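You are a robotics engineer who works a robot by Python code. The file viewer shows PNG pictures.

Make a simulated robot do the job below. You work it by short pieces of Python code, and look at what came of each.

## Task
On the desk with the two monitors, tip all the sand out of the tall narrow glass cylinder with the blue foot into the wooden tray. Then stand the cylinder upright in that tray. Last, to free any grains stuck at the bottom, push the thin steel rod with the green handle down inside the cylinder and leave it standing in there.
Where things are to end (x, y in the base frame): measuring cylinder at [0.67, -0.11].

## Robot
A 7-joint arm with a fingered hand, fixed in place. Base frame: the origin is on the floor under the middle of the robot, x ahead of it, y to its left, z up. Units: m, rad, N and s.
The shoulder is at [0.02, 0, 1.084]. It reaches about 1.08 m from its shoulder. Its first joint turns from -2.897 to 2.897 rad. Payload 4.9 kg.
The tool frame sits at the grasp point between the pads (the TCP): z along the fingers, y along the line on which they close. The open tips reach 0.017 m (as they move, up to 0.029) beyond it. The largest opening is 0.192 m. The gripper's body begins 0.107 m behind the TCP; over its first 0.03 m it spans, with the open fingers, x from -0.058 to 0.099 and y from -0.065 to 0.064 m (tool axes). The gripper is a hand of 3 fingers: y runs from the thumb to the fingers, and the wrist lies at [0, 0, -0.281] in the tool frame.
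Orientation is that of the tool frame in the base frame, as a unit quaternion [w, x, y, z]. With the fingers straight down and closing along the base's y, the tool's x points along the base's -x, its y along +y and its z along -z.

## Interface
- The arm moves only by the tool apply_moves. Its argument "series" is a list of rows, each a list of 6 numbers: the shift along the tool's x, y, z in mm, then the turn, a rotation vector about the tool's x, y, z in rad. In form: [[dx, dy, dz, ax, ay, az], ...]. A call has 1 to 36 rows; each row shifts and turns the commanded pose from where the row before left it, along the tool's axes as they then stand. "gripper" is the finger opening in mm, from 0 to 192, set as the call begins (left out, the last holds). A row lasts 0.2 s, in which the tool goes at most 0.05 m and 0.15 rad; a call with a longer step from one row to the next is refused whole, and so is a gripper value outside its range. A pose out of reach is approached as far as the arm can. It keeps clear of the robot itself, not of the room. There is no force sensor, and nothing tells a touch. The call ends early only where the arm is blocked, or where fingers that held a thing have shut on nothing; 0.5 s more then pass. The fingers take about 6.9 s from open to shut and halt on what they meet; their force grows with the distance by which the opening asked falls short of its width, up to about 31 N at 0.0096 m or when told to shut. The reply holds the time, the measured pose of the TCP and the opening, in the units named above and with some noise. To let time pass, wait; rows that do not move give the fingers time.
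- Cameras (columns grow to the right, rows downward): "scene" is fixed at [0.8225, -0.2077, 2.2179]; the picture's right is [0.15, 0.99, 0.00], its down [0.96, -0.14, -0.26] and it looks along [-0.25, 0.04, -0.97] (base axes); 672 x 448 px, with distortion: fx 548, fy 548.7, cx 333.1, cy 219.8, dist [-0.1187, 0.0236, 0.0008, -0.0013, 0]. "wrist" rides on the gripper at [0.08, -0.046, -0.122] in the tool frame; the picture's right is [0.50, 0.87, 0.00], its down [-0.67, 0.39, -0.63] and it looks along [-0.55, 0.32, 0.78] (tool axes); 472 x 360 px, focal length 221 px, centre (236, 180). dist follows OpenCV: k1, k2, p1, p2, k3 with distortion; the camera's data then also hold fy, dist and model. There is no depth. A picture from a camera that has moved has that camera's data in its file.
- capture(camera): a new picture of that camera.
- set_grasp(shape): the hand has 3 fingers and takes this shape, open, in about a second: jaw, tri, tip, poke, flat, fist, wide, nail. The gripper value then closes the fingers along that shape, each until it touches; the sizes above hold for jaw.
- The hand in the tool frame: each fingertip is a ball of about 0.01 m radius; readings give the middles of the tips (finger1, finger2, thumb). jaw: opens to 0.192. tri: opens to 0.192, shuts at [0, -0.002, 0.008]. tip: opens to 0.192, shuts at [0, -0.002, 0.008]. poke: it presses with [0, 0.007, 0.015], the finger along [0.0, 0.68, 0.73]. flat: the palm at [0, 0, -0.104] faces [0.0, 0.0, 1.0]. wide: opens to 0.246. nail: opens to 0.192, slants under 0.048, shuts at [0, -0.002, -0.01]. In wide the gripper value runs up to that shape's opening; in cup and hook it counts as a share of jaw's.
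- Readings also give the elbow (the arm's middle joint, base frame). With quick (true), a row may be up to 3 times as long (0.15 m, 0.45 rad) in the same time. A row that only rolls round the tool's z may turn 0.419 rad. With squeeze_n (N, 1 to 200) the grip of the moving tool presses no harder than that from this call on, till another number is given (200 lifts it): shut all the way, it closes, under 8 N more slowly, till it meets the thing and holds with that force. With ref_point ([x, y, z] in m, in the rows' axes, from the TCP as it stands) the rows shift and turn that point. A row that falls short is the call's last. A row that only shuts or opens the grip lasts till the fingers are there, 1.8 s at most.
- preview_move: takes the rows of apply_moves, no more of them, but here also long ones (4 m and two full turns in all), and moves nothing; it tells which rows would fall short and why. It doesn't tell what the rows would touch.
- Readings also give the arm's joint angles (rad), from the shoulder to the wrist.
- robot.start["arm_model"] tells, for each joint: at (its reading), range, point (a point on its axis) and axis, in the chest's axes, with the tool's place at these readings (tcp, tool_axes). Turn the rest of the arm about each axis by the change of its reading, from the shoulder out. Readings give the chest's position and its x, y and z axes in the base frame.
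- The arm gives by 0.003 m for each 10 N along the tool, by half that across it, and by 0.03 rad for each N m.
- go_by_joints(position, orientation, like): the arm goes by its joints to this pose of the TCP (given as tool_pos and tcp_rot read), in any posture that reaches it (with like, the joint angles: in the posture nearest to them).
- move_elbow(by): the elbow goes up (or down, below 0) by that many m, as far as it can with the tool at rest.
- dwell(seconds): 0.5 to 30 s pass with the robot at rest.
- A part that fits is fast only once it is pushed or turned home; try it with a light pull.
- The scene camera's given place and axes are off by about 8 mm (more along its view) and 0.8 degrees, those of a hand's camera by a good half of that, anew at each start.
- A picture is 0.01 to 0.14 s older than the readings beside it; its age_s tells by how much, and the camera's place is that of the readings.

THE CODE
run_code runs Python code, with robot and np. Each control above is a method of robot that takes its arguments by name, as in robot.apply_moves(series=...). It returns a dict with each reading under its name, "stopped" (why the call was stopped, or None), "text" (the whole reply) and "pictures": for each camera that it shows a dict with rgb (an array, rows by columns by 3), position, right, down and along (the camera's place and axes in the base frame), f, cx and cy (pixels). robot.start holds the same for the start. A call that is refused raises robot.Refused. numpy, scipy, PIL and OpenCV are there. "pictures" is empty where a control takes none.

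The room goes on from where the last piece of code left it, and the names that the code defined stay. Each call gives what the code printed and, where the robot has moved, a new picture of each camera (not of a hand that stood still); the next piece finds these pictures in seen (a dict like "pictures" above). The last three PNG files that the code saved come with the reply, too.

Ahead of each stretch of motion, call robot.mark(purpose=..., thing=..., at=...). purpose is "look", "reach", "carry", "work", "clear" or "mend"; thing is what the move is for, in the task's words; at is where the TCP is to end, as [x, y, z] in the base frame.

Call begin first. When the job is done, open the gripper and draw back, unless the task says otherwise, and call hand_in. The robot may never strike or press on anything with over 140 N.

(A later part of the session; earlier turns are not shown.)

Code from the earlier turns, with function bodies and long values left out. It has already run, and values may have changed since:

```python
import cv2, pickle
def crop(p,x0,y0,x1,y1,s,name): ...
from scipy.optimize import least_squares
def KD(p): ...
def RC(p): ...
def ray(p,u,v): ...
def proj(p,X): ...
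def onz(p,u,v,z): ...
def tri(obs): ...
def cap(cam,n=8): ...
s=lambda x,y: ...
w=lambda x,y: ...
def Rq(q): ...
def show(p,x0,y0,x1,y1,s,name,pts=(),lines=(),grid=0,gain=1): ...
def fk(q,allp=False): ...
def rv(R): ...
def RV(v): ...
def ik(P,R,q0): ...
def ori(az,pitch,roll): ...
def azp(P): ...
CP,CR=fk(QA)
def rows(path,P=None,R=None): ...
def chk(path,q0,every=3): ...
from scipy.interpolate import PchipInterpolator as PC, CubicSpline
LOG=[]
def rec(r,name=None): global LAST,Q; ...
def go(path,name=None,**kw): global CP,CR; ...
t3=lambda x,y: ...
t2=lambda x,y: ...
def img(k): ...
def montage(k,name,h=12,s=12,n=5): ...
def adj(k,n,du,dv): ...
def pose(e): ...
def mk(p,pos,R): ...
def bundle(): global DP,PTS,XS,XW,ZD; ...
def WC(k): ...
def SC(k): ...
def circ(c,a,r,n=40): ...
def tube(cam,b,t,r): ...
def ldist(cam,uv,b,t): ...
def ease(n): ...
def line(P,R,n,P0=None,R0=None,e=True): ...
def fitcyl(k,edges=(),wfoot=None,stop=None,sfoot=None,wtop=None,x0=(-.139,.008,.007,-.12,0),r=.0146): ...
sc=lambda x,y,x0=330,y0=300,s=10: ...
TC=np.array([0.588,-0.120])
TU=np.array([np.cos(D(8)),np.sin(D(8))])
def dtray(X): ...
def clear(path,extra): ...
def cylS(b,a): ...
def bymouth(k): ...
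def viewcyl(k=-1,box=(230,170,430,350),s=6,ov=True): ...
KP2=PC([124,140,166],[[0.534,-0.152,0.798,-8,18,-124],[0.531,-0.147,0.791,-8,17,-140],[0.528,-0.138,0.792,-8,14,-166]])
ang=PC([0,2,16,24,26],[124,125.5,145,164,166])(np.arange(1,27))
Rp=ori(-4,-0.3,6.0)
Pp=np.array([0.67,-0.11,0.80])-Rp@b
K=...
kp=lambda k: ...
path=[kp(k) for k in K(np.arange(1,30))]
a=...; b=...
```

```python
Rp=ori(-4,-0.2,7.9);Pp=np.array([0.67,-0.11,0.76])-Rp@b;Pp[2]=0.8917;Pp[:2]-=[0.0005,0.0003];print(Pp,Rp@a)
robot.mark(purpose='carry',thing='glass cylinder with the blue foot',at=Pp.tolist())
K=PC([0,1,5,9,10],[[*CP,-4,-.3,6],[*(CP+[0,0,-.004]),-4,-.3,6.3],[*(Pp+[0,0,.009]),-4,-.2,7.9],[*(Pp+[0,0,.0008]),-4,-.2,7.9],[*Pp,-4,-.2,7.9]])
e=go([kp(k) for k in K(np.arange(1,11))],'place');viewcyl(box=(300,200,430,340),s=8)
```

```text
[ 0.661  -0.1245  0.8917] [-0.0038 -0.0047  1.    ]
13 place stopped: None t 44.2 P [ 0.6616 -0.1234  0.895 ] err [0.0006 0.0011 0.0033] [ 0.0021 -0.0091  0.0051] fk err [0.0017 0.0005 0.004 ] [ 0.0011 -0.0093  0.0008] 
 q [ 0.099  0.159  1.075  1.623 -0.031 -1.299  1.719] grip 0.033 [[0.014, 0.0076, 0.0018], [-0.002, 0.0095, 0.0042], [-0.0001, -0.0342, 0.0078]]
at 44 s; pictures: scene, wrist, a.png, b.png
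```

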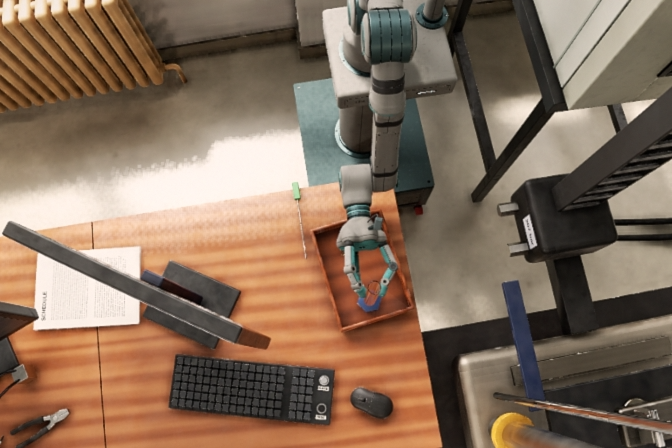

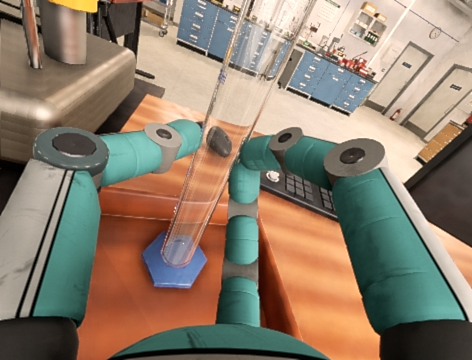

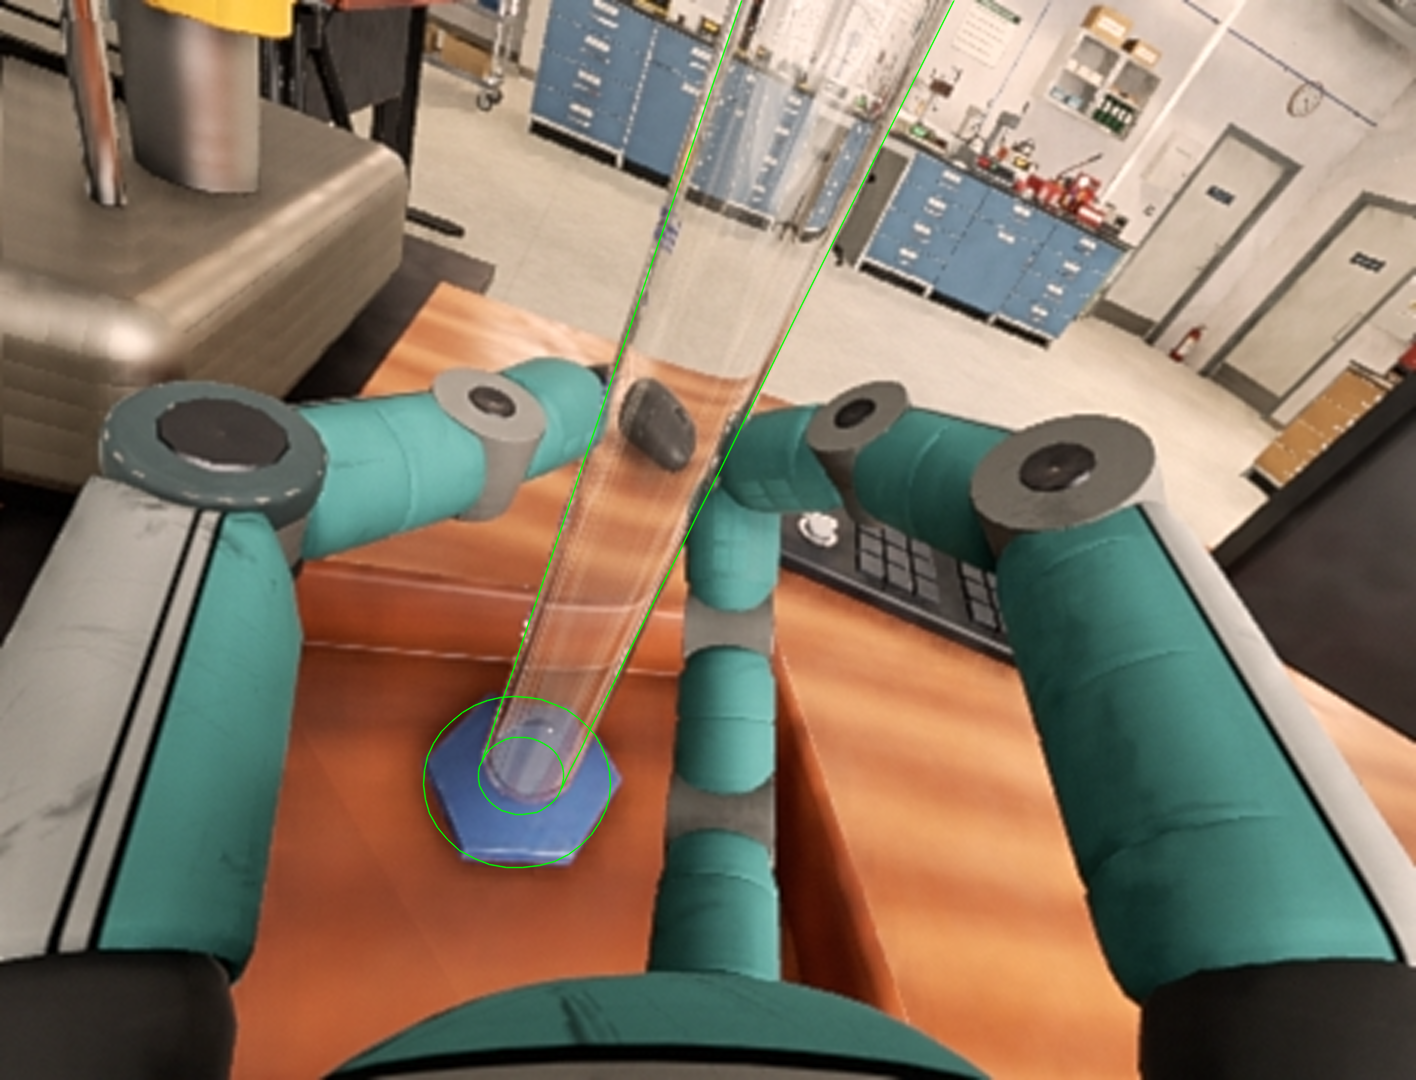

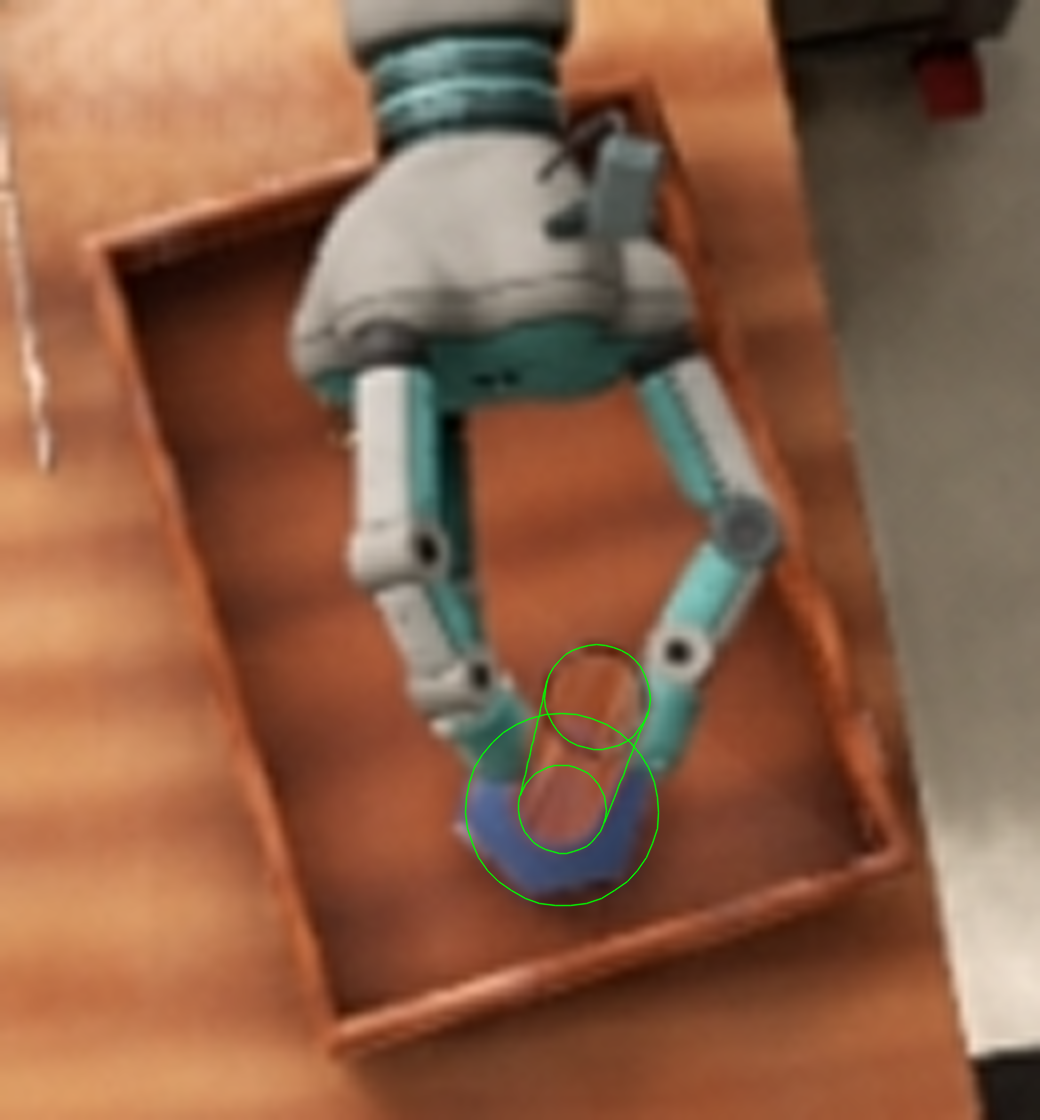

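```python
robot.mark(purpose='clear',thing='glass cylinder with the blue foot',at=[0.58,-0.117,0.92])
e=go([(CP,CR)],'release',gripper=88);viewcyl(box=(300,200,430,340),s=8)
```

```text
14 release stopped: None t 45.6 P [ 0.661  -0.1241  0.8917] err [-0.      0.0004  0.    ] [ 0.0023 -0.0033  0.0027] fk err [-0.0002  0.0007  0.0003] [ 0.0017 -0.0034  0.0008] 
 q [ 0.099  0.161  1.079  1.623 -0.031 -1.299  1.719] grip 0.088 [[0.0462, 0.0258, 0.0086], [-0.0462, 0.0272, 0.0074], [-0.0004, -0.0532, 0.0084]]
at 46 s; pictures: scene, wrist, a.png, b.png
```

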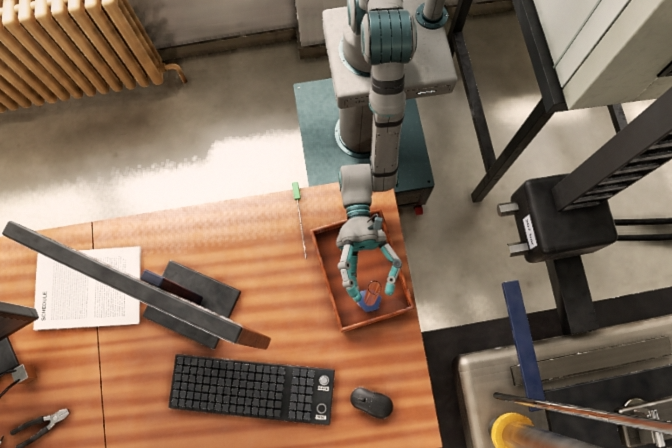

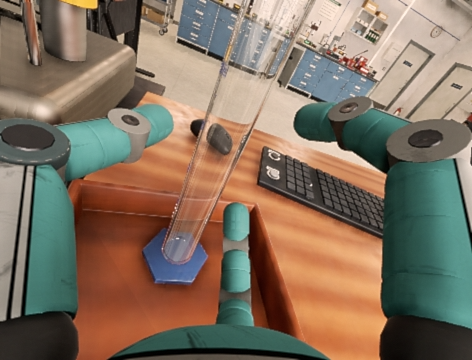

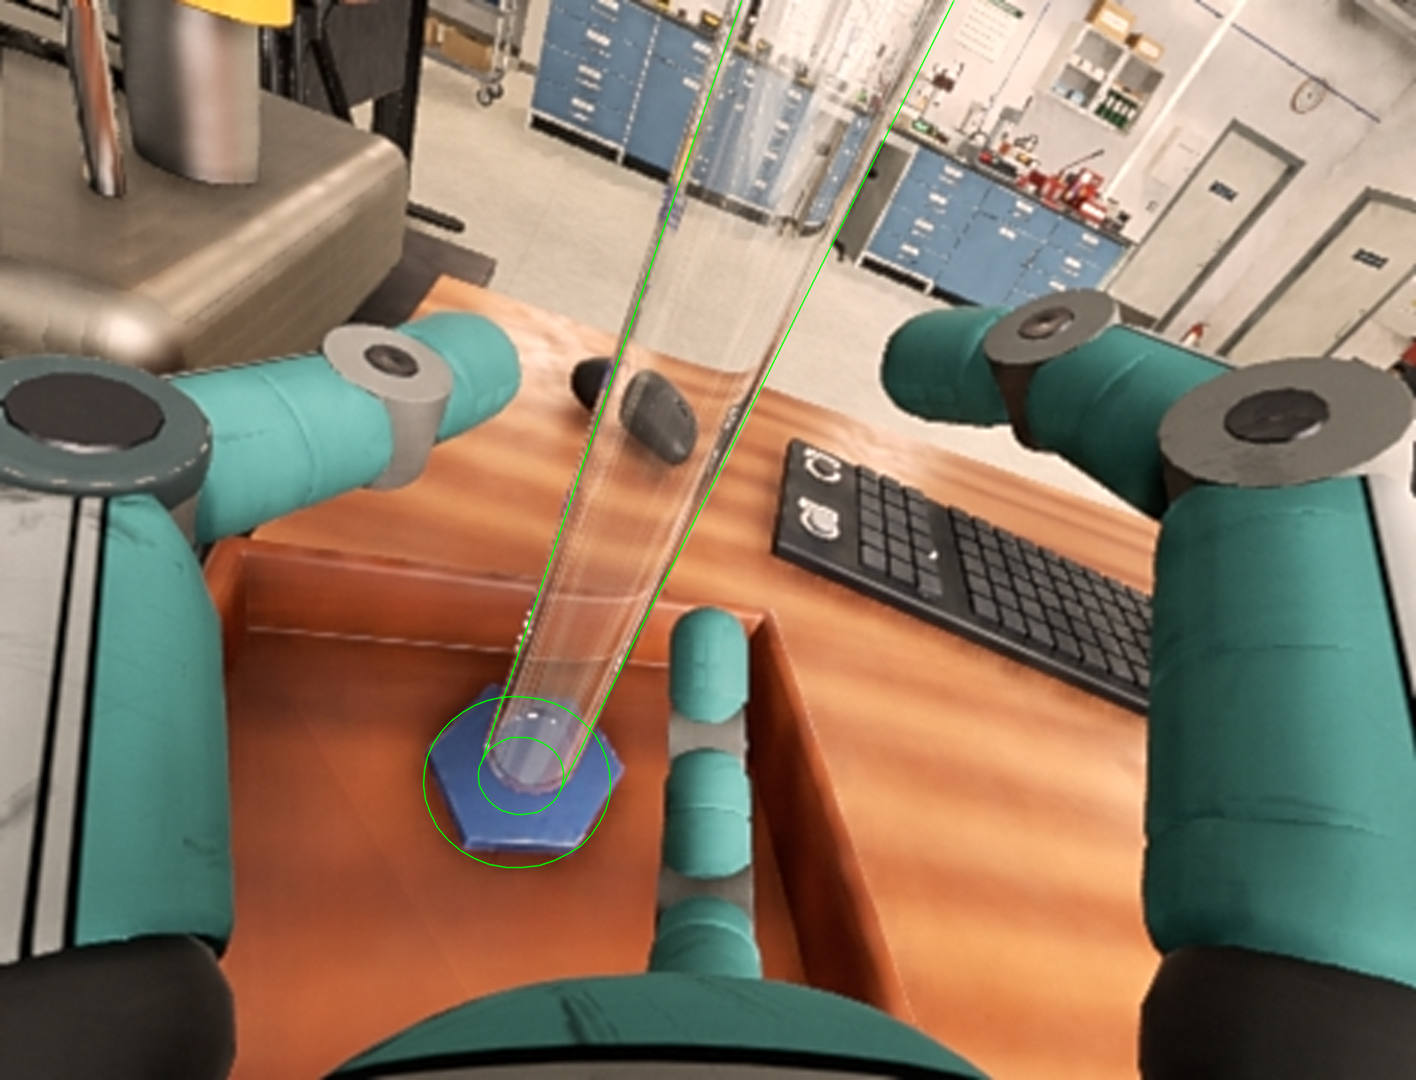

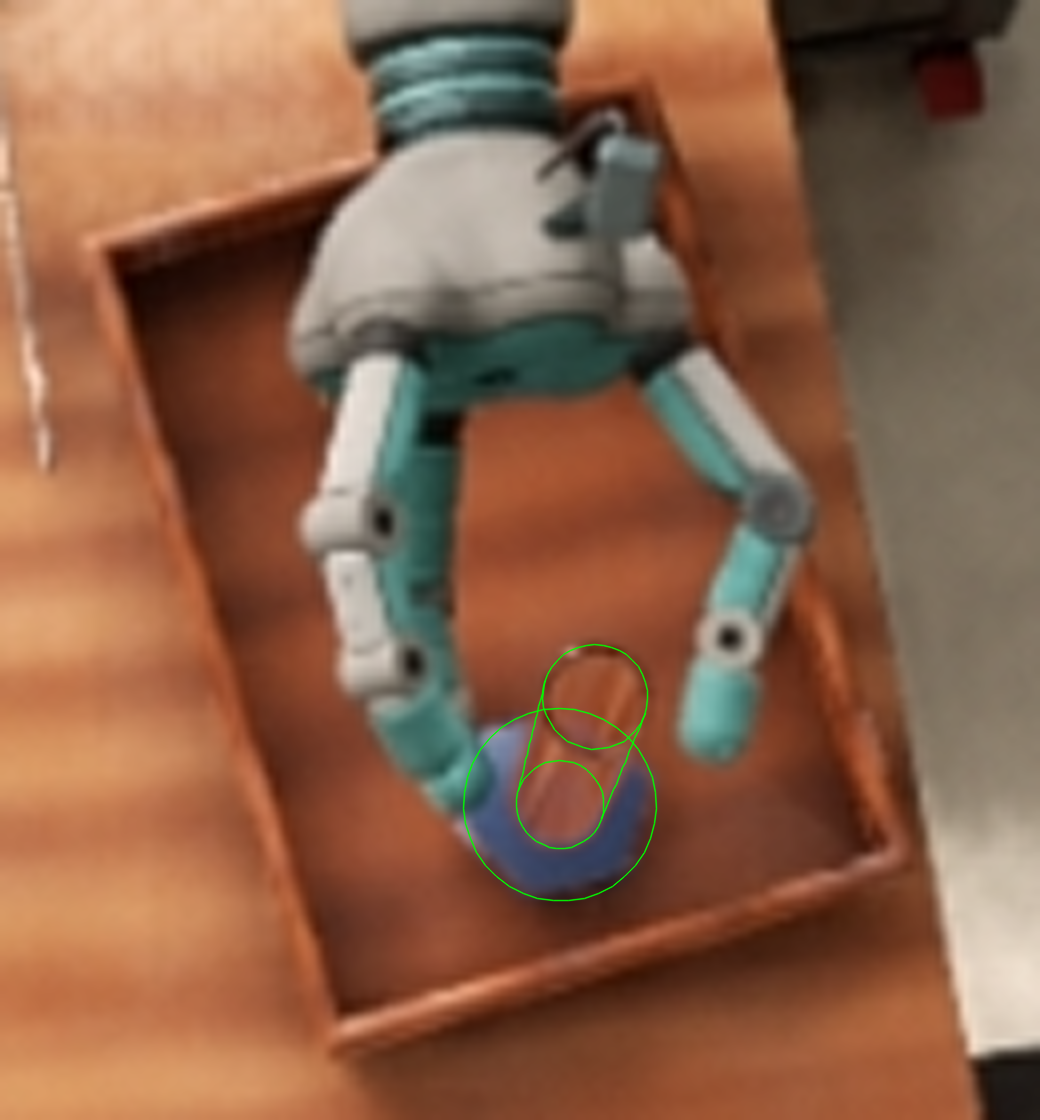

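```python
Pr=np.array([0.323,-0.26,0.83]);rr=-90+azp(Pr)
K=PC([0,1,5,14,23,28],[[*CP,-0.2,7.9],[*(CP+[-.005,.0003,0]),-0.2,7.9],[0.59,-0.120,0.915,3,2],[0.48,-0.17,0.93,40,-52],[0.36,-0.24,0.88,80,-107],[*Pr,90,rr]])
path3=[(k[:3],ori(azp(k[:3]),k[3],k[4])) for k in K(np.arange(1,29))]
chk(path3,Q);clear(path3,[((0,0,0),.06)])
print(robot.preview_move(series=rows(path3))['text'])
e=go(path3[:7],'back')
c=WC(-1);B=np.array([0.669,-0.111,0.762]);show(c,0,0,472,360,3,'a.png',lines=tube(c,B,B+[0,0,.246],.0146))
c=SC(-1);show(c,330,250,420,340,10,'b.png',lines=tube(c,B,B+[0,0,.246],.0146))
```

```text
28 rows; max step 21.2 0.149
2 [ 0.627 -0.122  0.902] [ 0.09  0.06  1.08  1.75  0.   -1.31  1.68] 0.0 0.0
5 [ 0.576 -0.121  0.918] [ 0.09 -0.12  1.04  1.98  0.   -1.25  1.55] 0.0 0.0
8 [ 0.539 -0.134  0.925] [ 0.13 -0.3   0.89  2.2   0.   -0.95  1.27] 0.0 0.0
11 [ 0.504 -0.156  0.929] [ 0.18 -0.43  0.7   2.33  0.   -0.49  0.9 ] 0.0 0.0
14 [ 0.467 -0.177  0.929] [ 0.23 -0.47  0.56  2.35  0.   -0.09  0.55] 0.0 0.0
17 [ 0.423 -0.202  0.916] [ 0.31 -0.42  0.48  2.3  -0.    0.25  0.2 ] 0.0 0.0
20 [ 0.382 -0.227  0.895] [ 0.4  -0.31  0.45  2.2  -0.    0.51 -0.13] 0.0 0.0
23 [ 0.351 -0.245  0.872] [ 0.47 -0.2   0.45  2.12 -0.    0.64 -0.36] 0.0 0.0
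26 [ 0.329 -0.257  0.841] [ 0.52 -0.1   0.47  2.06 -0.    0.68 -0.5 ] 0.0 0.0
27 [ 0.323 -0.26   0.83 ] [ 0.54 -0.07  0.48  2.04 -0.    0.68 -0.54] 0.0 0.0
clear hand 0.041 1 thing 0.01 27
every row is in reach
fingertips at the last pose, as now bent (base frame): [[0.349, -0.213, 0.822], [0.35, -0.305, 0.822], [0.269, -0.259, 0.822]]
15 back stopped: None t 47.5 P [ 0.5642 -0.1249  0.919 ] err [ 0.001  -0.0008 -0.0013] [-0.0011 -0.0027 -0.0008] fk err [-0.0002 -0.0002 -0.0016] [ 0.0007 -0.0011 -0.001 ] 
 q [ 0.101 -0.18   1.018  2.046  0.002 -1.18   1.477] grip 0.0882 [[0.0471, 0.0272, 0.0083], [-0.0462, 0.0272, 0.0074], [-0.0004, -0.0532, 0.0084]]
at 47 s; pictures: scene, wrist, a.png, b.png
```

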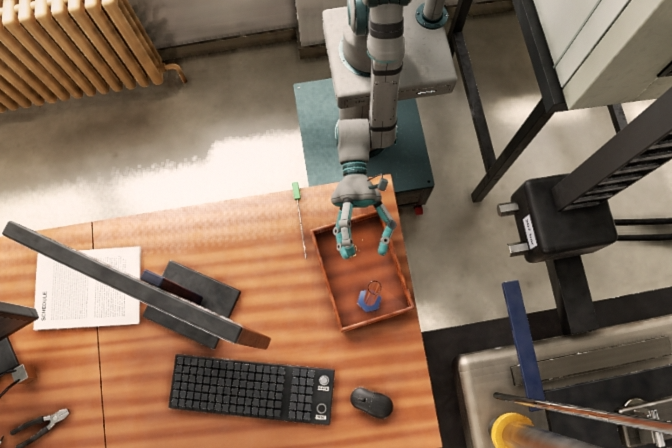

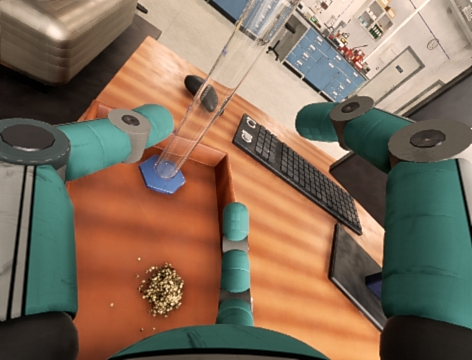

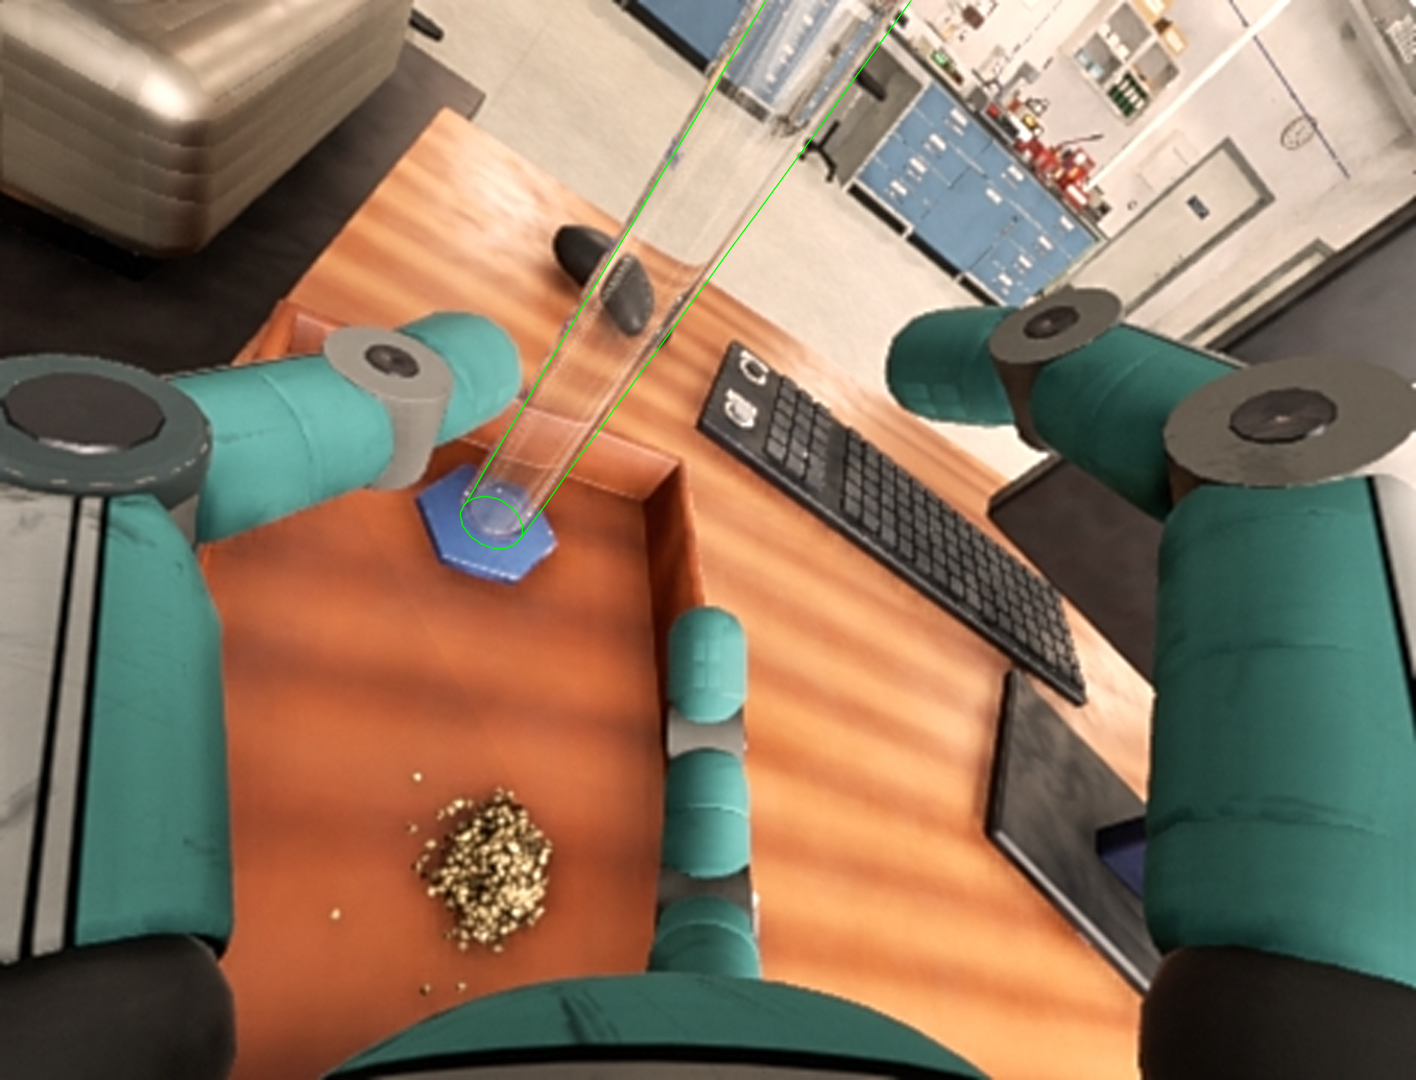

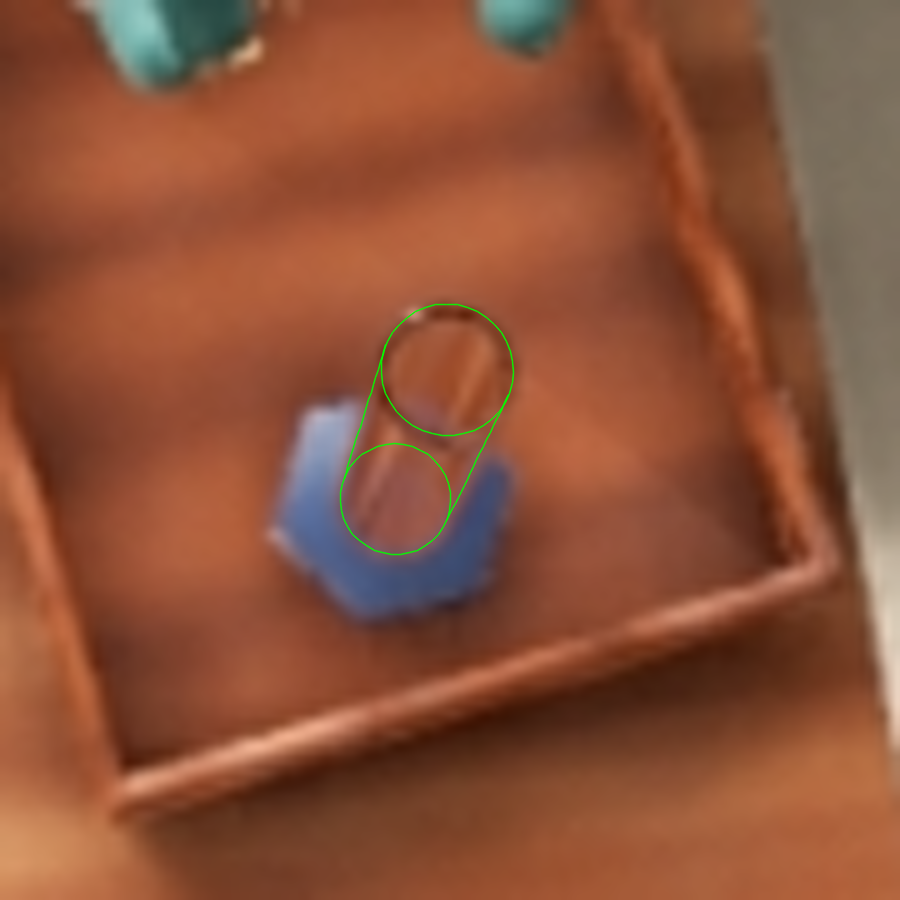

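```python
robot.mark(purpose='reach',thing='steel rod with the green handle',at=[0.323,-0.26,0.77])
e=go(path3[7:22],'rod in1',gripper=46)
show(WC(-1),0,0,472,360,3,'a.png')
if not LAST['stopped'] and abs(Q[4])<0.3:
    e=go(path3[22:],'rod pre')
    show(WC(-1),0,0,472,360,3,'b.png')
```

```text
16 rod in1 stopped: None t 51.2 P [ 0.37   -0.2339  0.8862] err [-0.0002  0.0003 -0.0013] [-0.0009  0.0006  0.0007] fk err [-0.      0.0002  0.0004] [0.0003 0.0011 0.0022] 
 q [ 0.426 -0.255  0.431  2.175  0.     0.564 -0.225] grip 0.0442 [[0.0274, 0.0161, 0.008], [-0.0289, 0.0169, 0.0078], [-0.0002, -0.0333, 0.0085]]
17 rod pre stopped: None t 52.8 P [ 0.3243 -0.2613  0.8298] err [ 0.0013 -0.0013 -0.0002] [ 0.      0.     -0.0028] fk err [ 0.0015 -0.0017  0.0013] [-0.0002 -0.0006 -0.001 ] 
 q [ 0.539 -0.054  0.466  2.047  0.     0.682 -0.538] grip 0.0442 [[0.0274, 0.0161, 0.008], [-0.0289, 0.0169, 0.0078], [-0.0002, -0.0333, 0.0085]]
at 53 s; pictures: scene, wrist, a.png, b.png
```

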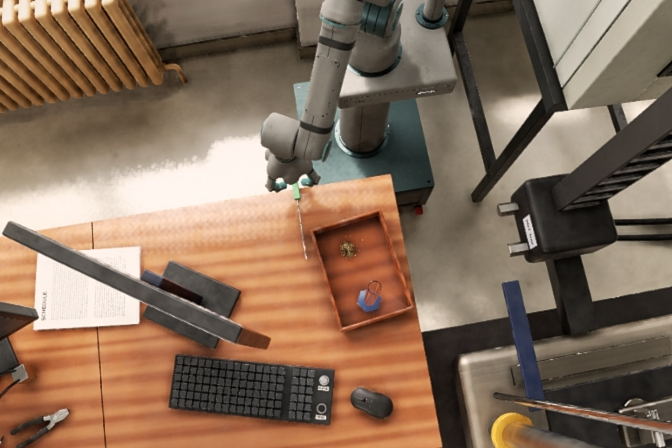

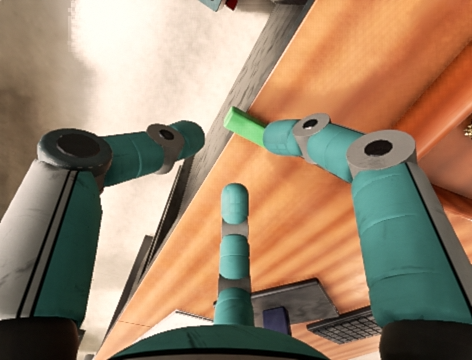

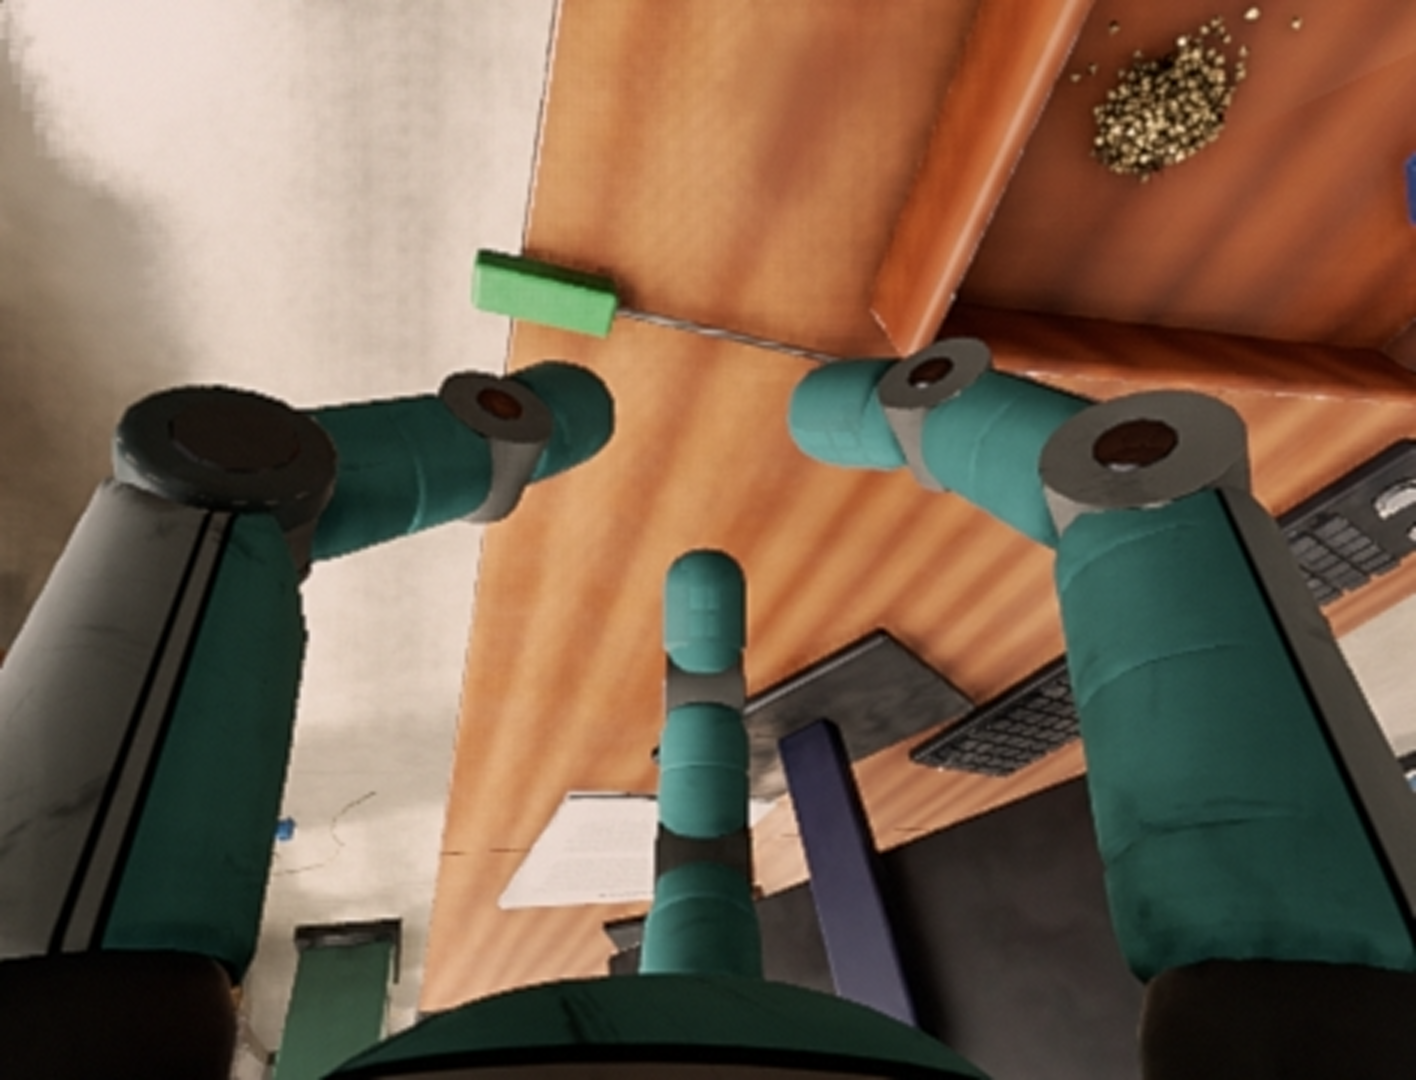

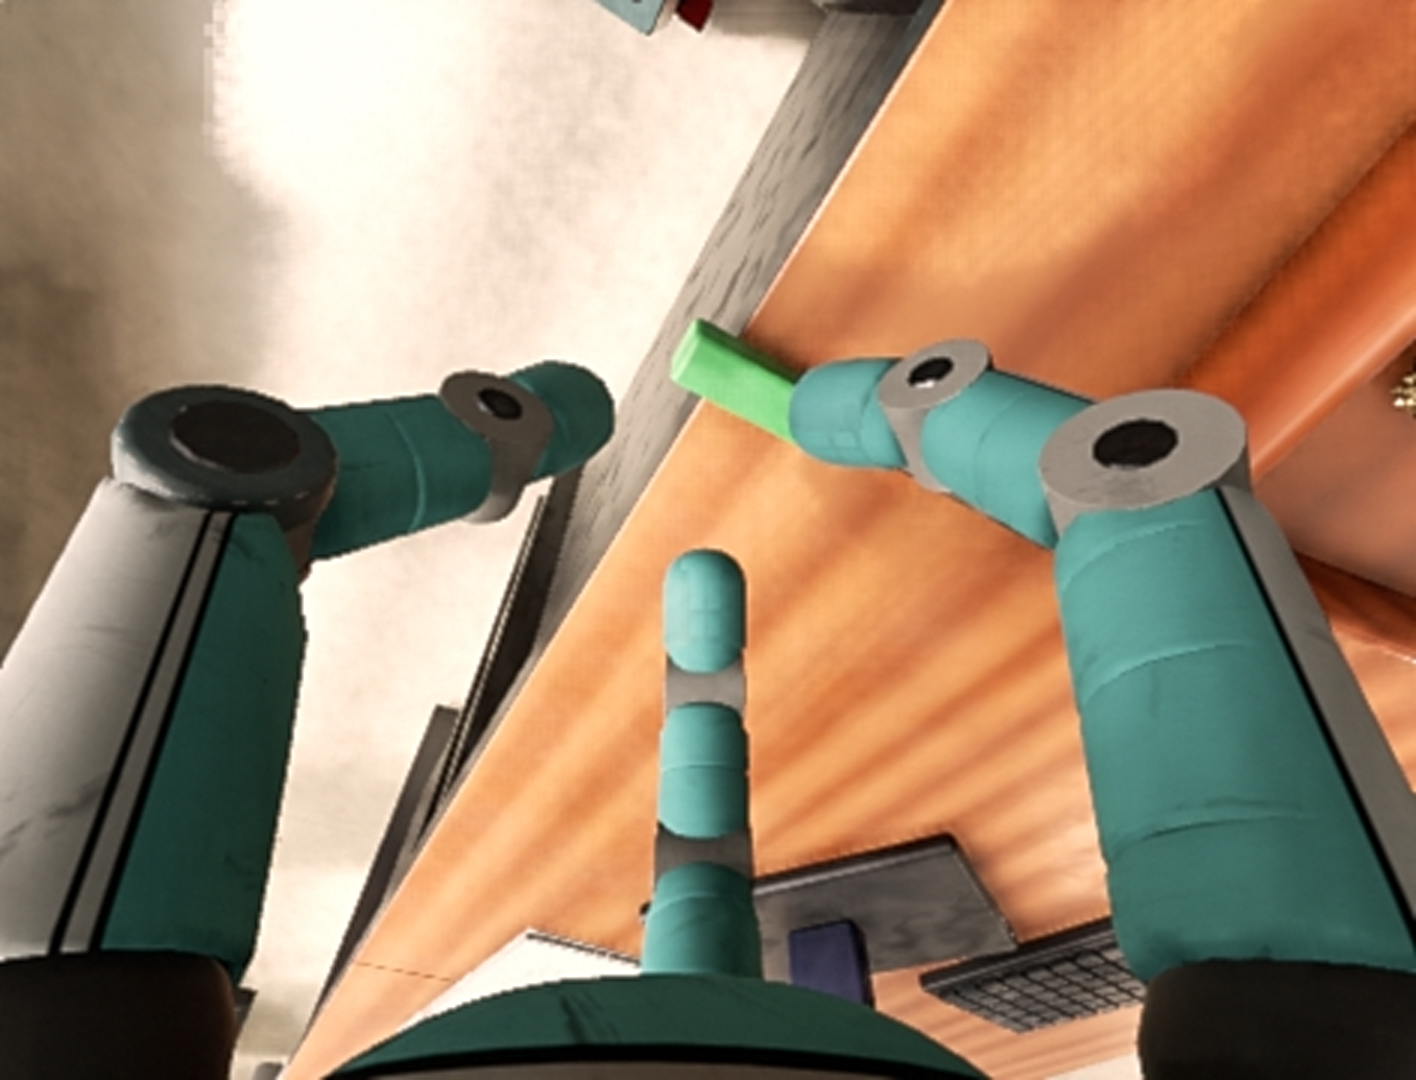

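```python
from scipy.spatial import ConvexHull
import itertools
def greenc(p,box,s=4):
    x0,y0,x1,y1=box
    c=cv2.resize(np.asarray(p['rgb'],np.uint8)[y0:y1,x0:x1],None,fx=s,fy=s,interpolation=cv2.INTER_CUBIC).astype(float)
    r,g,bl=c[...,0],c[...,1],c[...,2]
    M=((g>r*1.06)&(g>bl*1.22)&(g>25)).astype(np.uint8)
    teal=cv2.dilate(((g>r*1.2)&(g<bl*1.13)).astype(np.uint8),np.ones((13,13)))
    cs,_=cv2.findContours(M,cv2.RETR_EXTERNAL,cv2.CHAIN_APPROX_NONE);cc=max(cs,key=cv2.contourArea)[:,0]
    cc=cc[teal[cc[:,1],cc[:,0]]==0][::3]
    return (cc+.5)/s-.5+[x0,y0]
SG=np.array(list(itertools.product([-.5,.5],repeat=3)))
def boxl(c,V): 
    u=proj(c,V);return [u[[i,j]] for i in range(8) for j in range(i) if abs(SG[i]-SG[j]).sum()==1]
def hd(c,V,pts):
    h=ConvexHull(proj(c,V));return (pts@h.equations[:,:2].T+h.equations[:,2]).max(1)
VW=[(WC(16),(150,75,215,120)),(WC(17),(215,98,275,155)),(WC(2),(78,258,122,300)),(SC(0),(286,176,306,204))]
CT=[greenc(c,bx) for c,bx in VW]
def hv(x): return x[:3]+(SG*x[4:7])@RV([0,0,x[3]]).T
o=least_squares(lambda x:np.concatenate([hd(c,hv(x),p) for (c,_),p in zip(VW,CT)]),[.338,-.26,.76,0,.05,.016,.016],loss='soft_l1',x_scale=.01)
print(o.x,np.std(o.fun));HX=o.x
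for (c,bx),p,n in zip(VW,CT,'abc'): show(c,*bx,14,n+'.png',lines=boxl(c,hv(o.x)))
for z in(.748,.752,.756):
    print(z,'edge',[onz(WC(k),*t3(*u),z)[:2].round(4).tolist() for k,u in[(16,(556,0)),(16,(523,245)),(16,(470,620)),(17,(945,0)),(17,(742,335)),(17,(480,775)),(2,(265,838))]])
    print('  shaft',[onz(WC(k),*t3(*u),z+.007)[:2].round(4).tolist() for k,u in[(16,(625,313)),(16,(820,357)),(9,(322,270)),(9,(30,413)),(2,(548,608))]])
```

```text
[ 0.338  -0.2616  0.7597 -0.0077  0.049   0.0205  0.    ] 1.2738404539426285
0.748 edge [[0.3278, -0.1782], [0.3282, -0.25], [0.3278, -0.4761], [0.3298, -0.1589], [0.3309, -0.2531], [0.3366, -0.5409], [0.3238, -0.2495]]
  shaft [[0.3681, -0.2631], [0.4536, -0.2627], [0.535, -0.2617], [0.4615, -0.2611], [0.5333, -0.2627]]
0.752 edge [[0.3277, -0.1776], [0.328, -0.2482], [0.3277, -0.4707], [0.3288, -0.1595], [0.3299, -0.2518], [0.3356, -0.534], [0.3259, -0.2472]]
  shaft [[0.3673, -0.261], [0.4513, -0.2607], [0.5312, -0.259], [0.4599, -0.2584], [0.5332, -0.2602]]
0.756 edge [[0.3276, -0.177], [0.3279, -0.2465], [0.3276, -0.4652], [0.3279, -0.16], [0.329, -0.2505], [0.3345, -0.527], [0.3279, -0.2449]]
  shaft [[0.3665, -0.259], [0.449, -0.2587], [0.5274, -0.2564], [0.4582, -0.2558], [0.5331, -0.2577]]
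at 53 s; pictures: a.png, b.png, c.png
```

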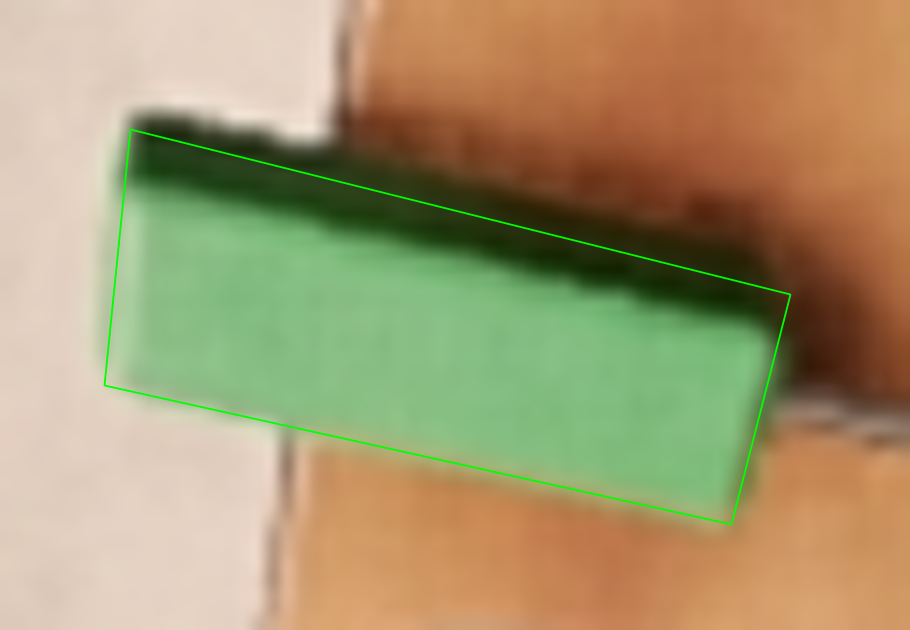

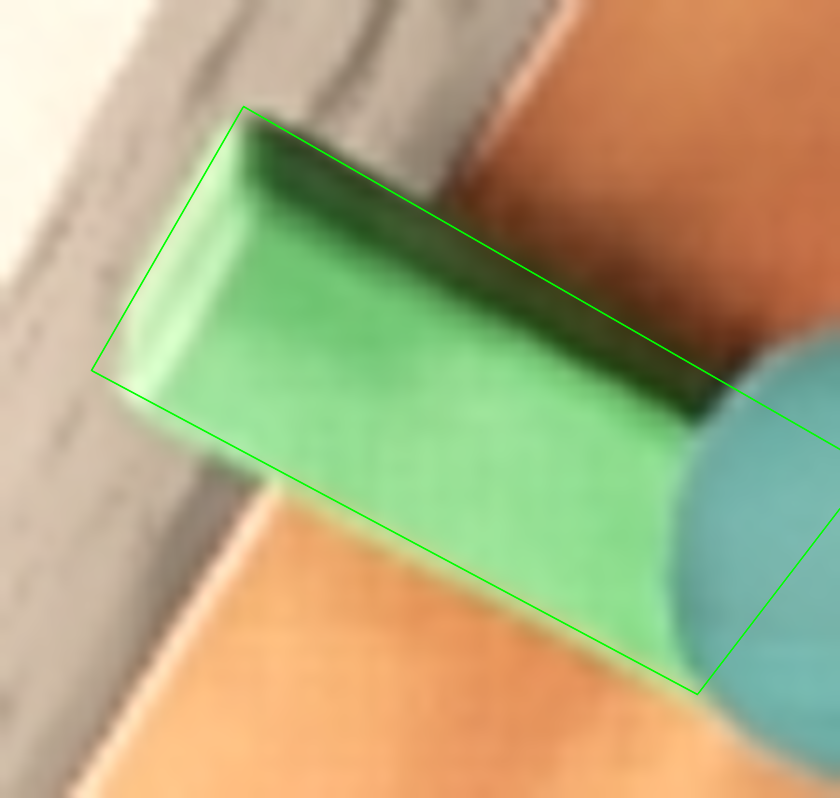

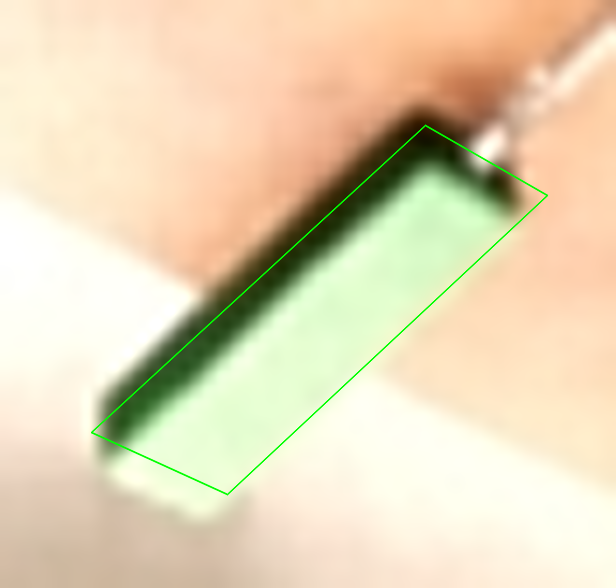

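```python
CO=[(0,(-1,1,-1),128,103),(0,(-1,1,1),122,180),(0,(-1,-1,1),100,385),(0,(1,1,1),795,328),(0,(1,-1,1),738,540),(0,(1,1,-1),765,240),
(1,(-1,1,-1),240,100),(1,(-1,1,1),268,192),(1,(-1,-1,1),135,420),(1,(-1,-1,-1),108,325),
(2,(-1,1,-1),97,400),(2,(-1,1,1),97,472),(2,(-1,-1,1),215,532),(2,(1,1,1),432,155),(2,(1,-1,1),528,208),(2,(1,1,-1),418,98)]
def f(x):
    return np.concatenate([proj(VW[v][0],x[:3]+RV([0,0,x[3]])@(np.array(s)*x[4:7]/2))[0]-sc(u,w,*VW[v][1][:2],14) for v,s,u,w in CO]+[[x[3]/.005]])
o=least_squares(f,[.338,-.26,.76,0,.05,.016,.016],x_scale=.01);print(o.x,o.fun.round(1));HX=o.x
for (c,bx),n in zip([VW[0],VW[1],VW[3]],'abc'): show(c,*bx,14,n+'.png',lines=boxl(c,hv(o.x)))
P,R=pose(LOG[17]);print(P,R)
```

```text
[ 0.3382 -0.2604  0.7608  0.0029  0.0477  0.0176  0.0129] [ 1.2  0.2  0.8  0.4  0.9  1.7 -0.4  0.8  0.1  0.   0.9  1.4  0.7 -0.9 -1.5 -2.  -1.5 -1.7  1.1 -0.9  0.1  0.   0.4 -0.1  0.5 -0.7 -0.3  0.7  0.6
  1.2 -0.1  0.5  0.6]
[ 0.3244 -0.2615  0.8305] [[ 0.0019  1.      0.0003]
 [ 1.     -0.0019 -0.0001]
 [-0.0001  0.0003 -1.    ]]
at 53 s; pictures: a.png, b.png, c.png
```

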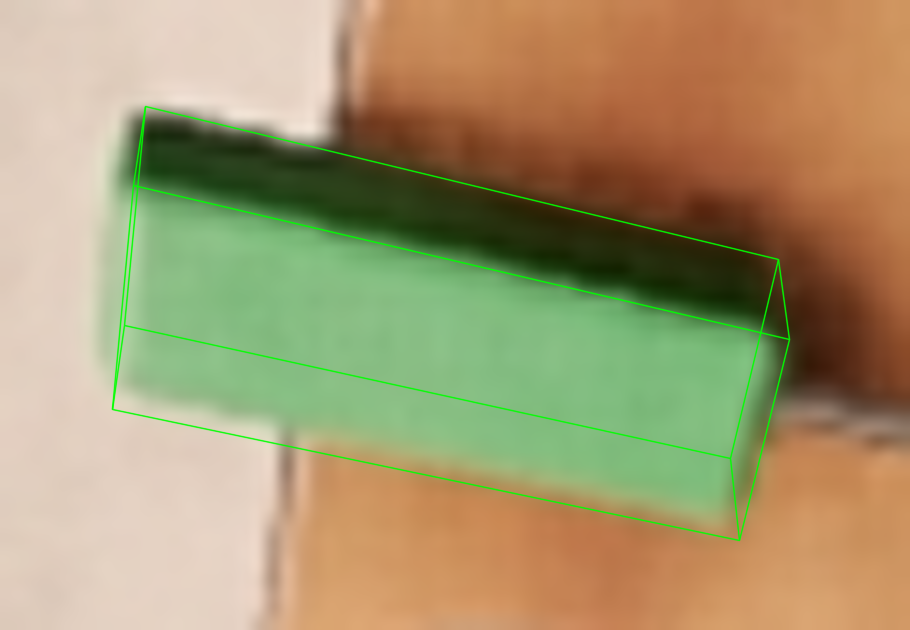

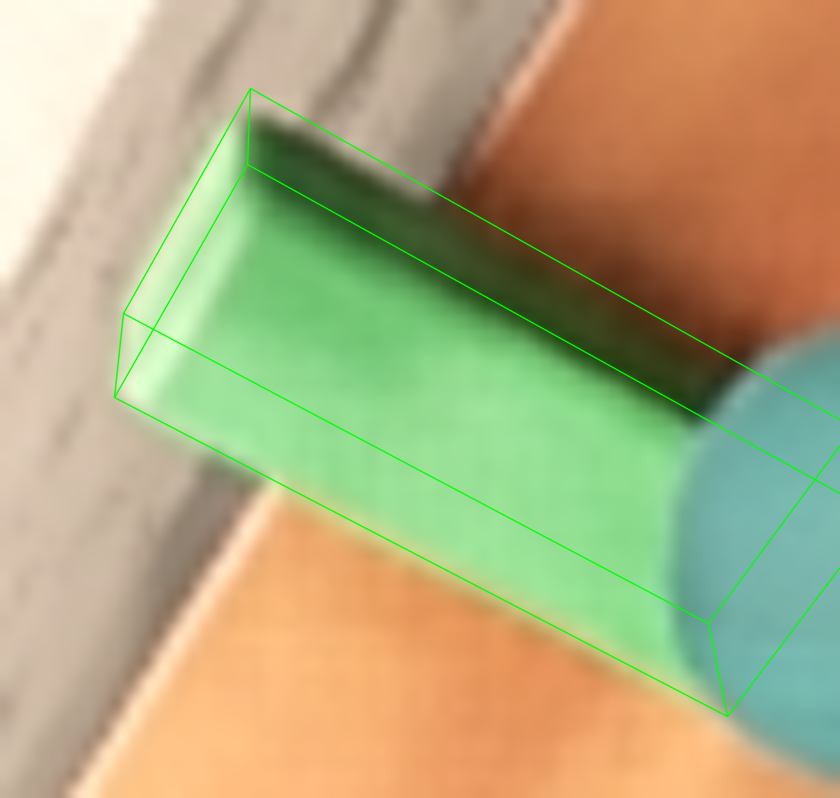

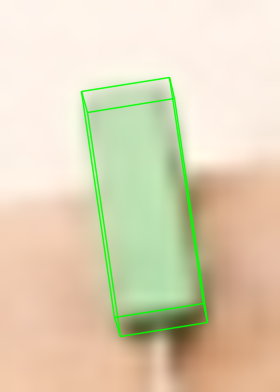

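```python
r=robot.capture(camera='wrist');print(r.get('tool_pos'),r.get('t'),fk(np.array(r['joint angles']))[0] if 'joint angles' in r else None)
Rr=ori(0,87,-90);Pr=np.array([0.3232,-0.2602,0.7705])
e=go(line(Pr,Rr,8),'at rod',gripper=36)
P,R=pose(e);c=WC(-1);show(c,170,100,320,230,8,'a.png',lines=boxl(c,hv(HX)),pts=proj(c,P+e['tips']@R.T))
c=SC(-1);show(c,270,160,330,220,14,'b.png',lines=boxl(c,hv(HX)),pts=proj(c,P+e['tips']@R.T));print(P+e['tips']@R.T)
```

```text
None None None
18 at rod stopped: None t 54.6 P [ 0.3244 -0.2588  0.7702] err [ 0.0012  0.0014 -0.0003] [ 0.0043  0.     -0.0027] fk err [ 0.      0.001  -0.0004] [ 0.0038  0.0012 -0.0028] 
 q [ 0.557  0.03   0.545  2.03   0.063  0.496 -0.609] grip 0.0351 [[0.0245, 0.014, 0.0069], [-0.0243, 0.0145, 0.0085], [0.0, -0.0281, 0.0078]]
[[ 0.3382 -0.2345  0.7641]
 [ 0.3387 -0.2833  0.7623]
 [ 0.2962 -0.2589  0.7609]]
at 55 s; pictures: scene, wrist, a.png, b.png
```

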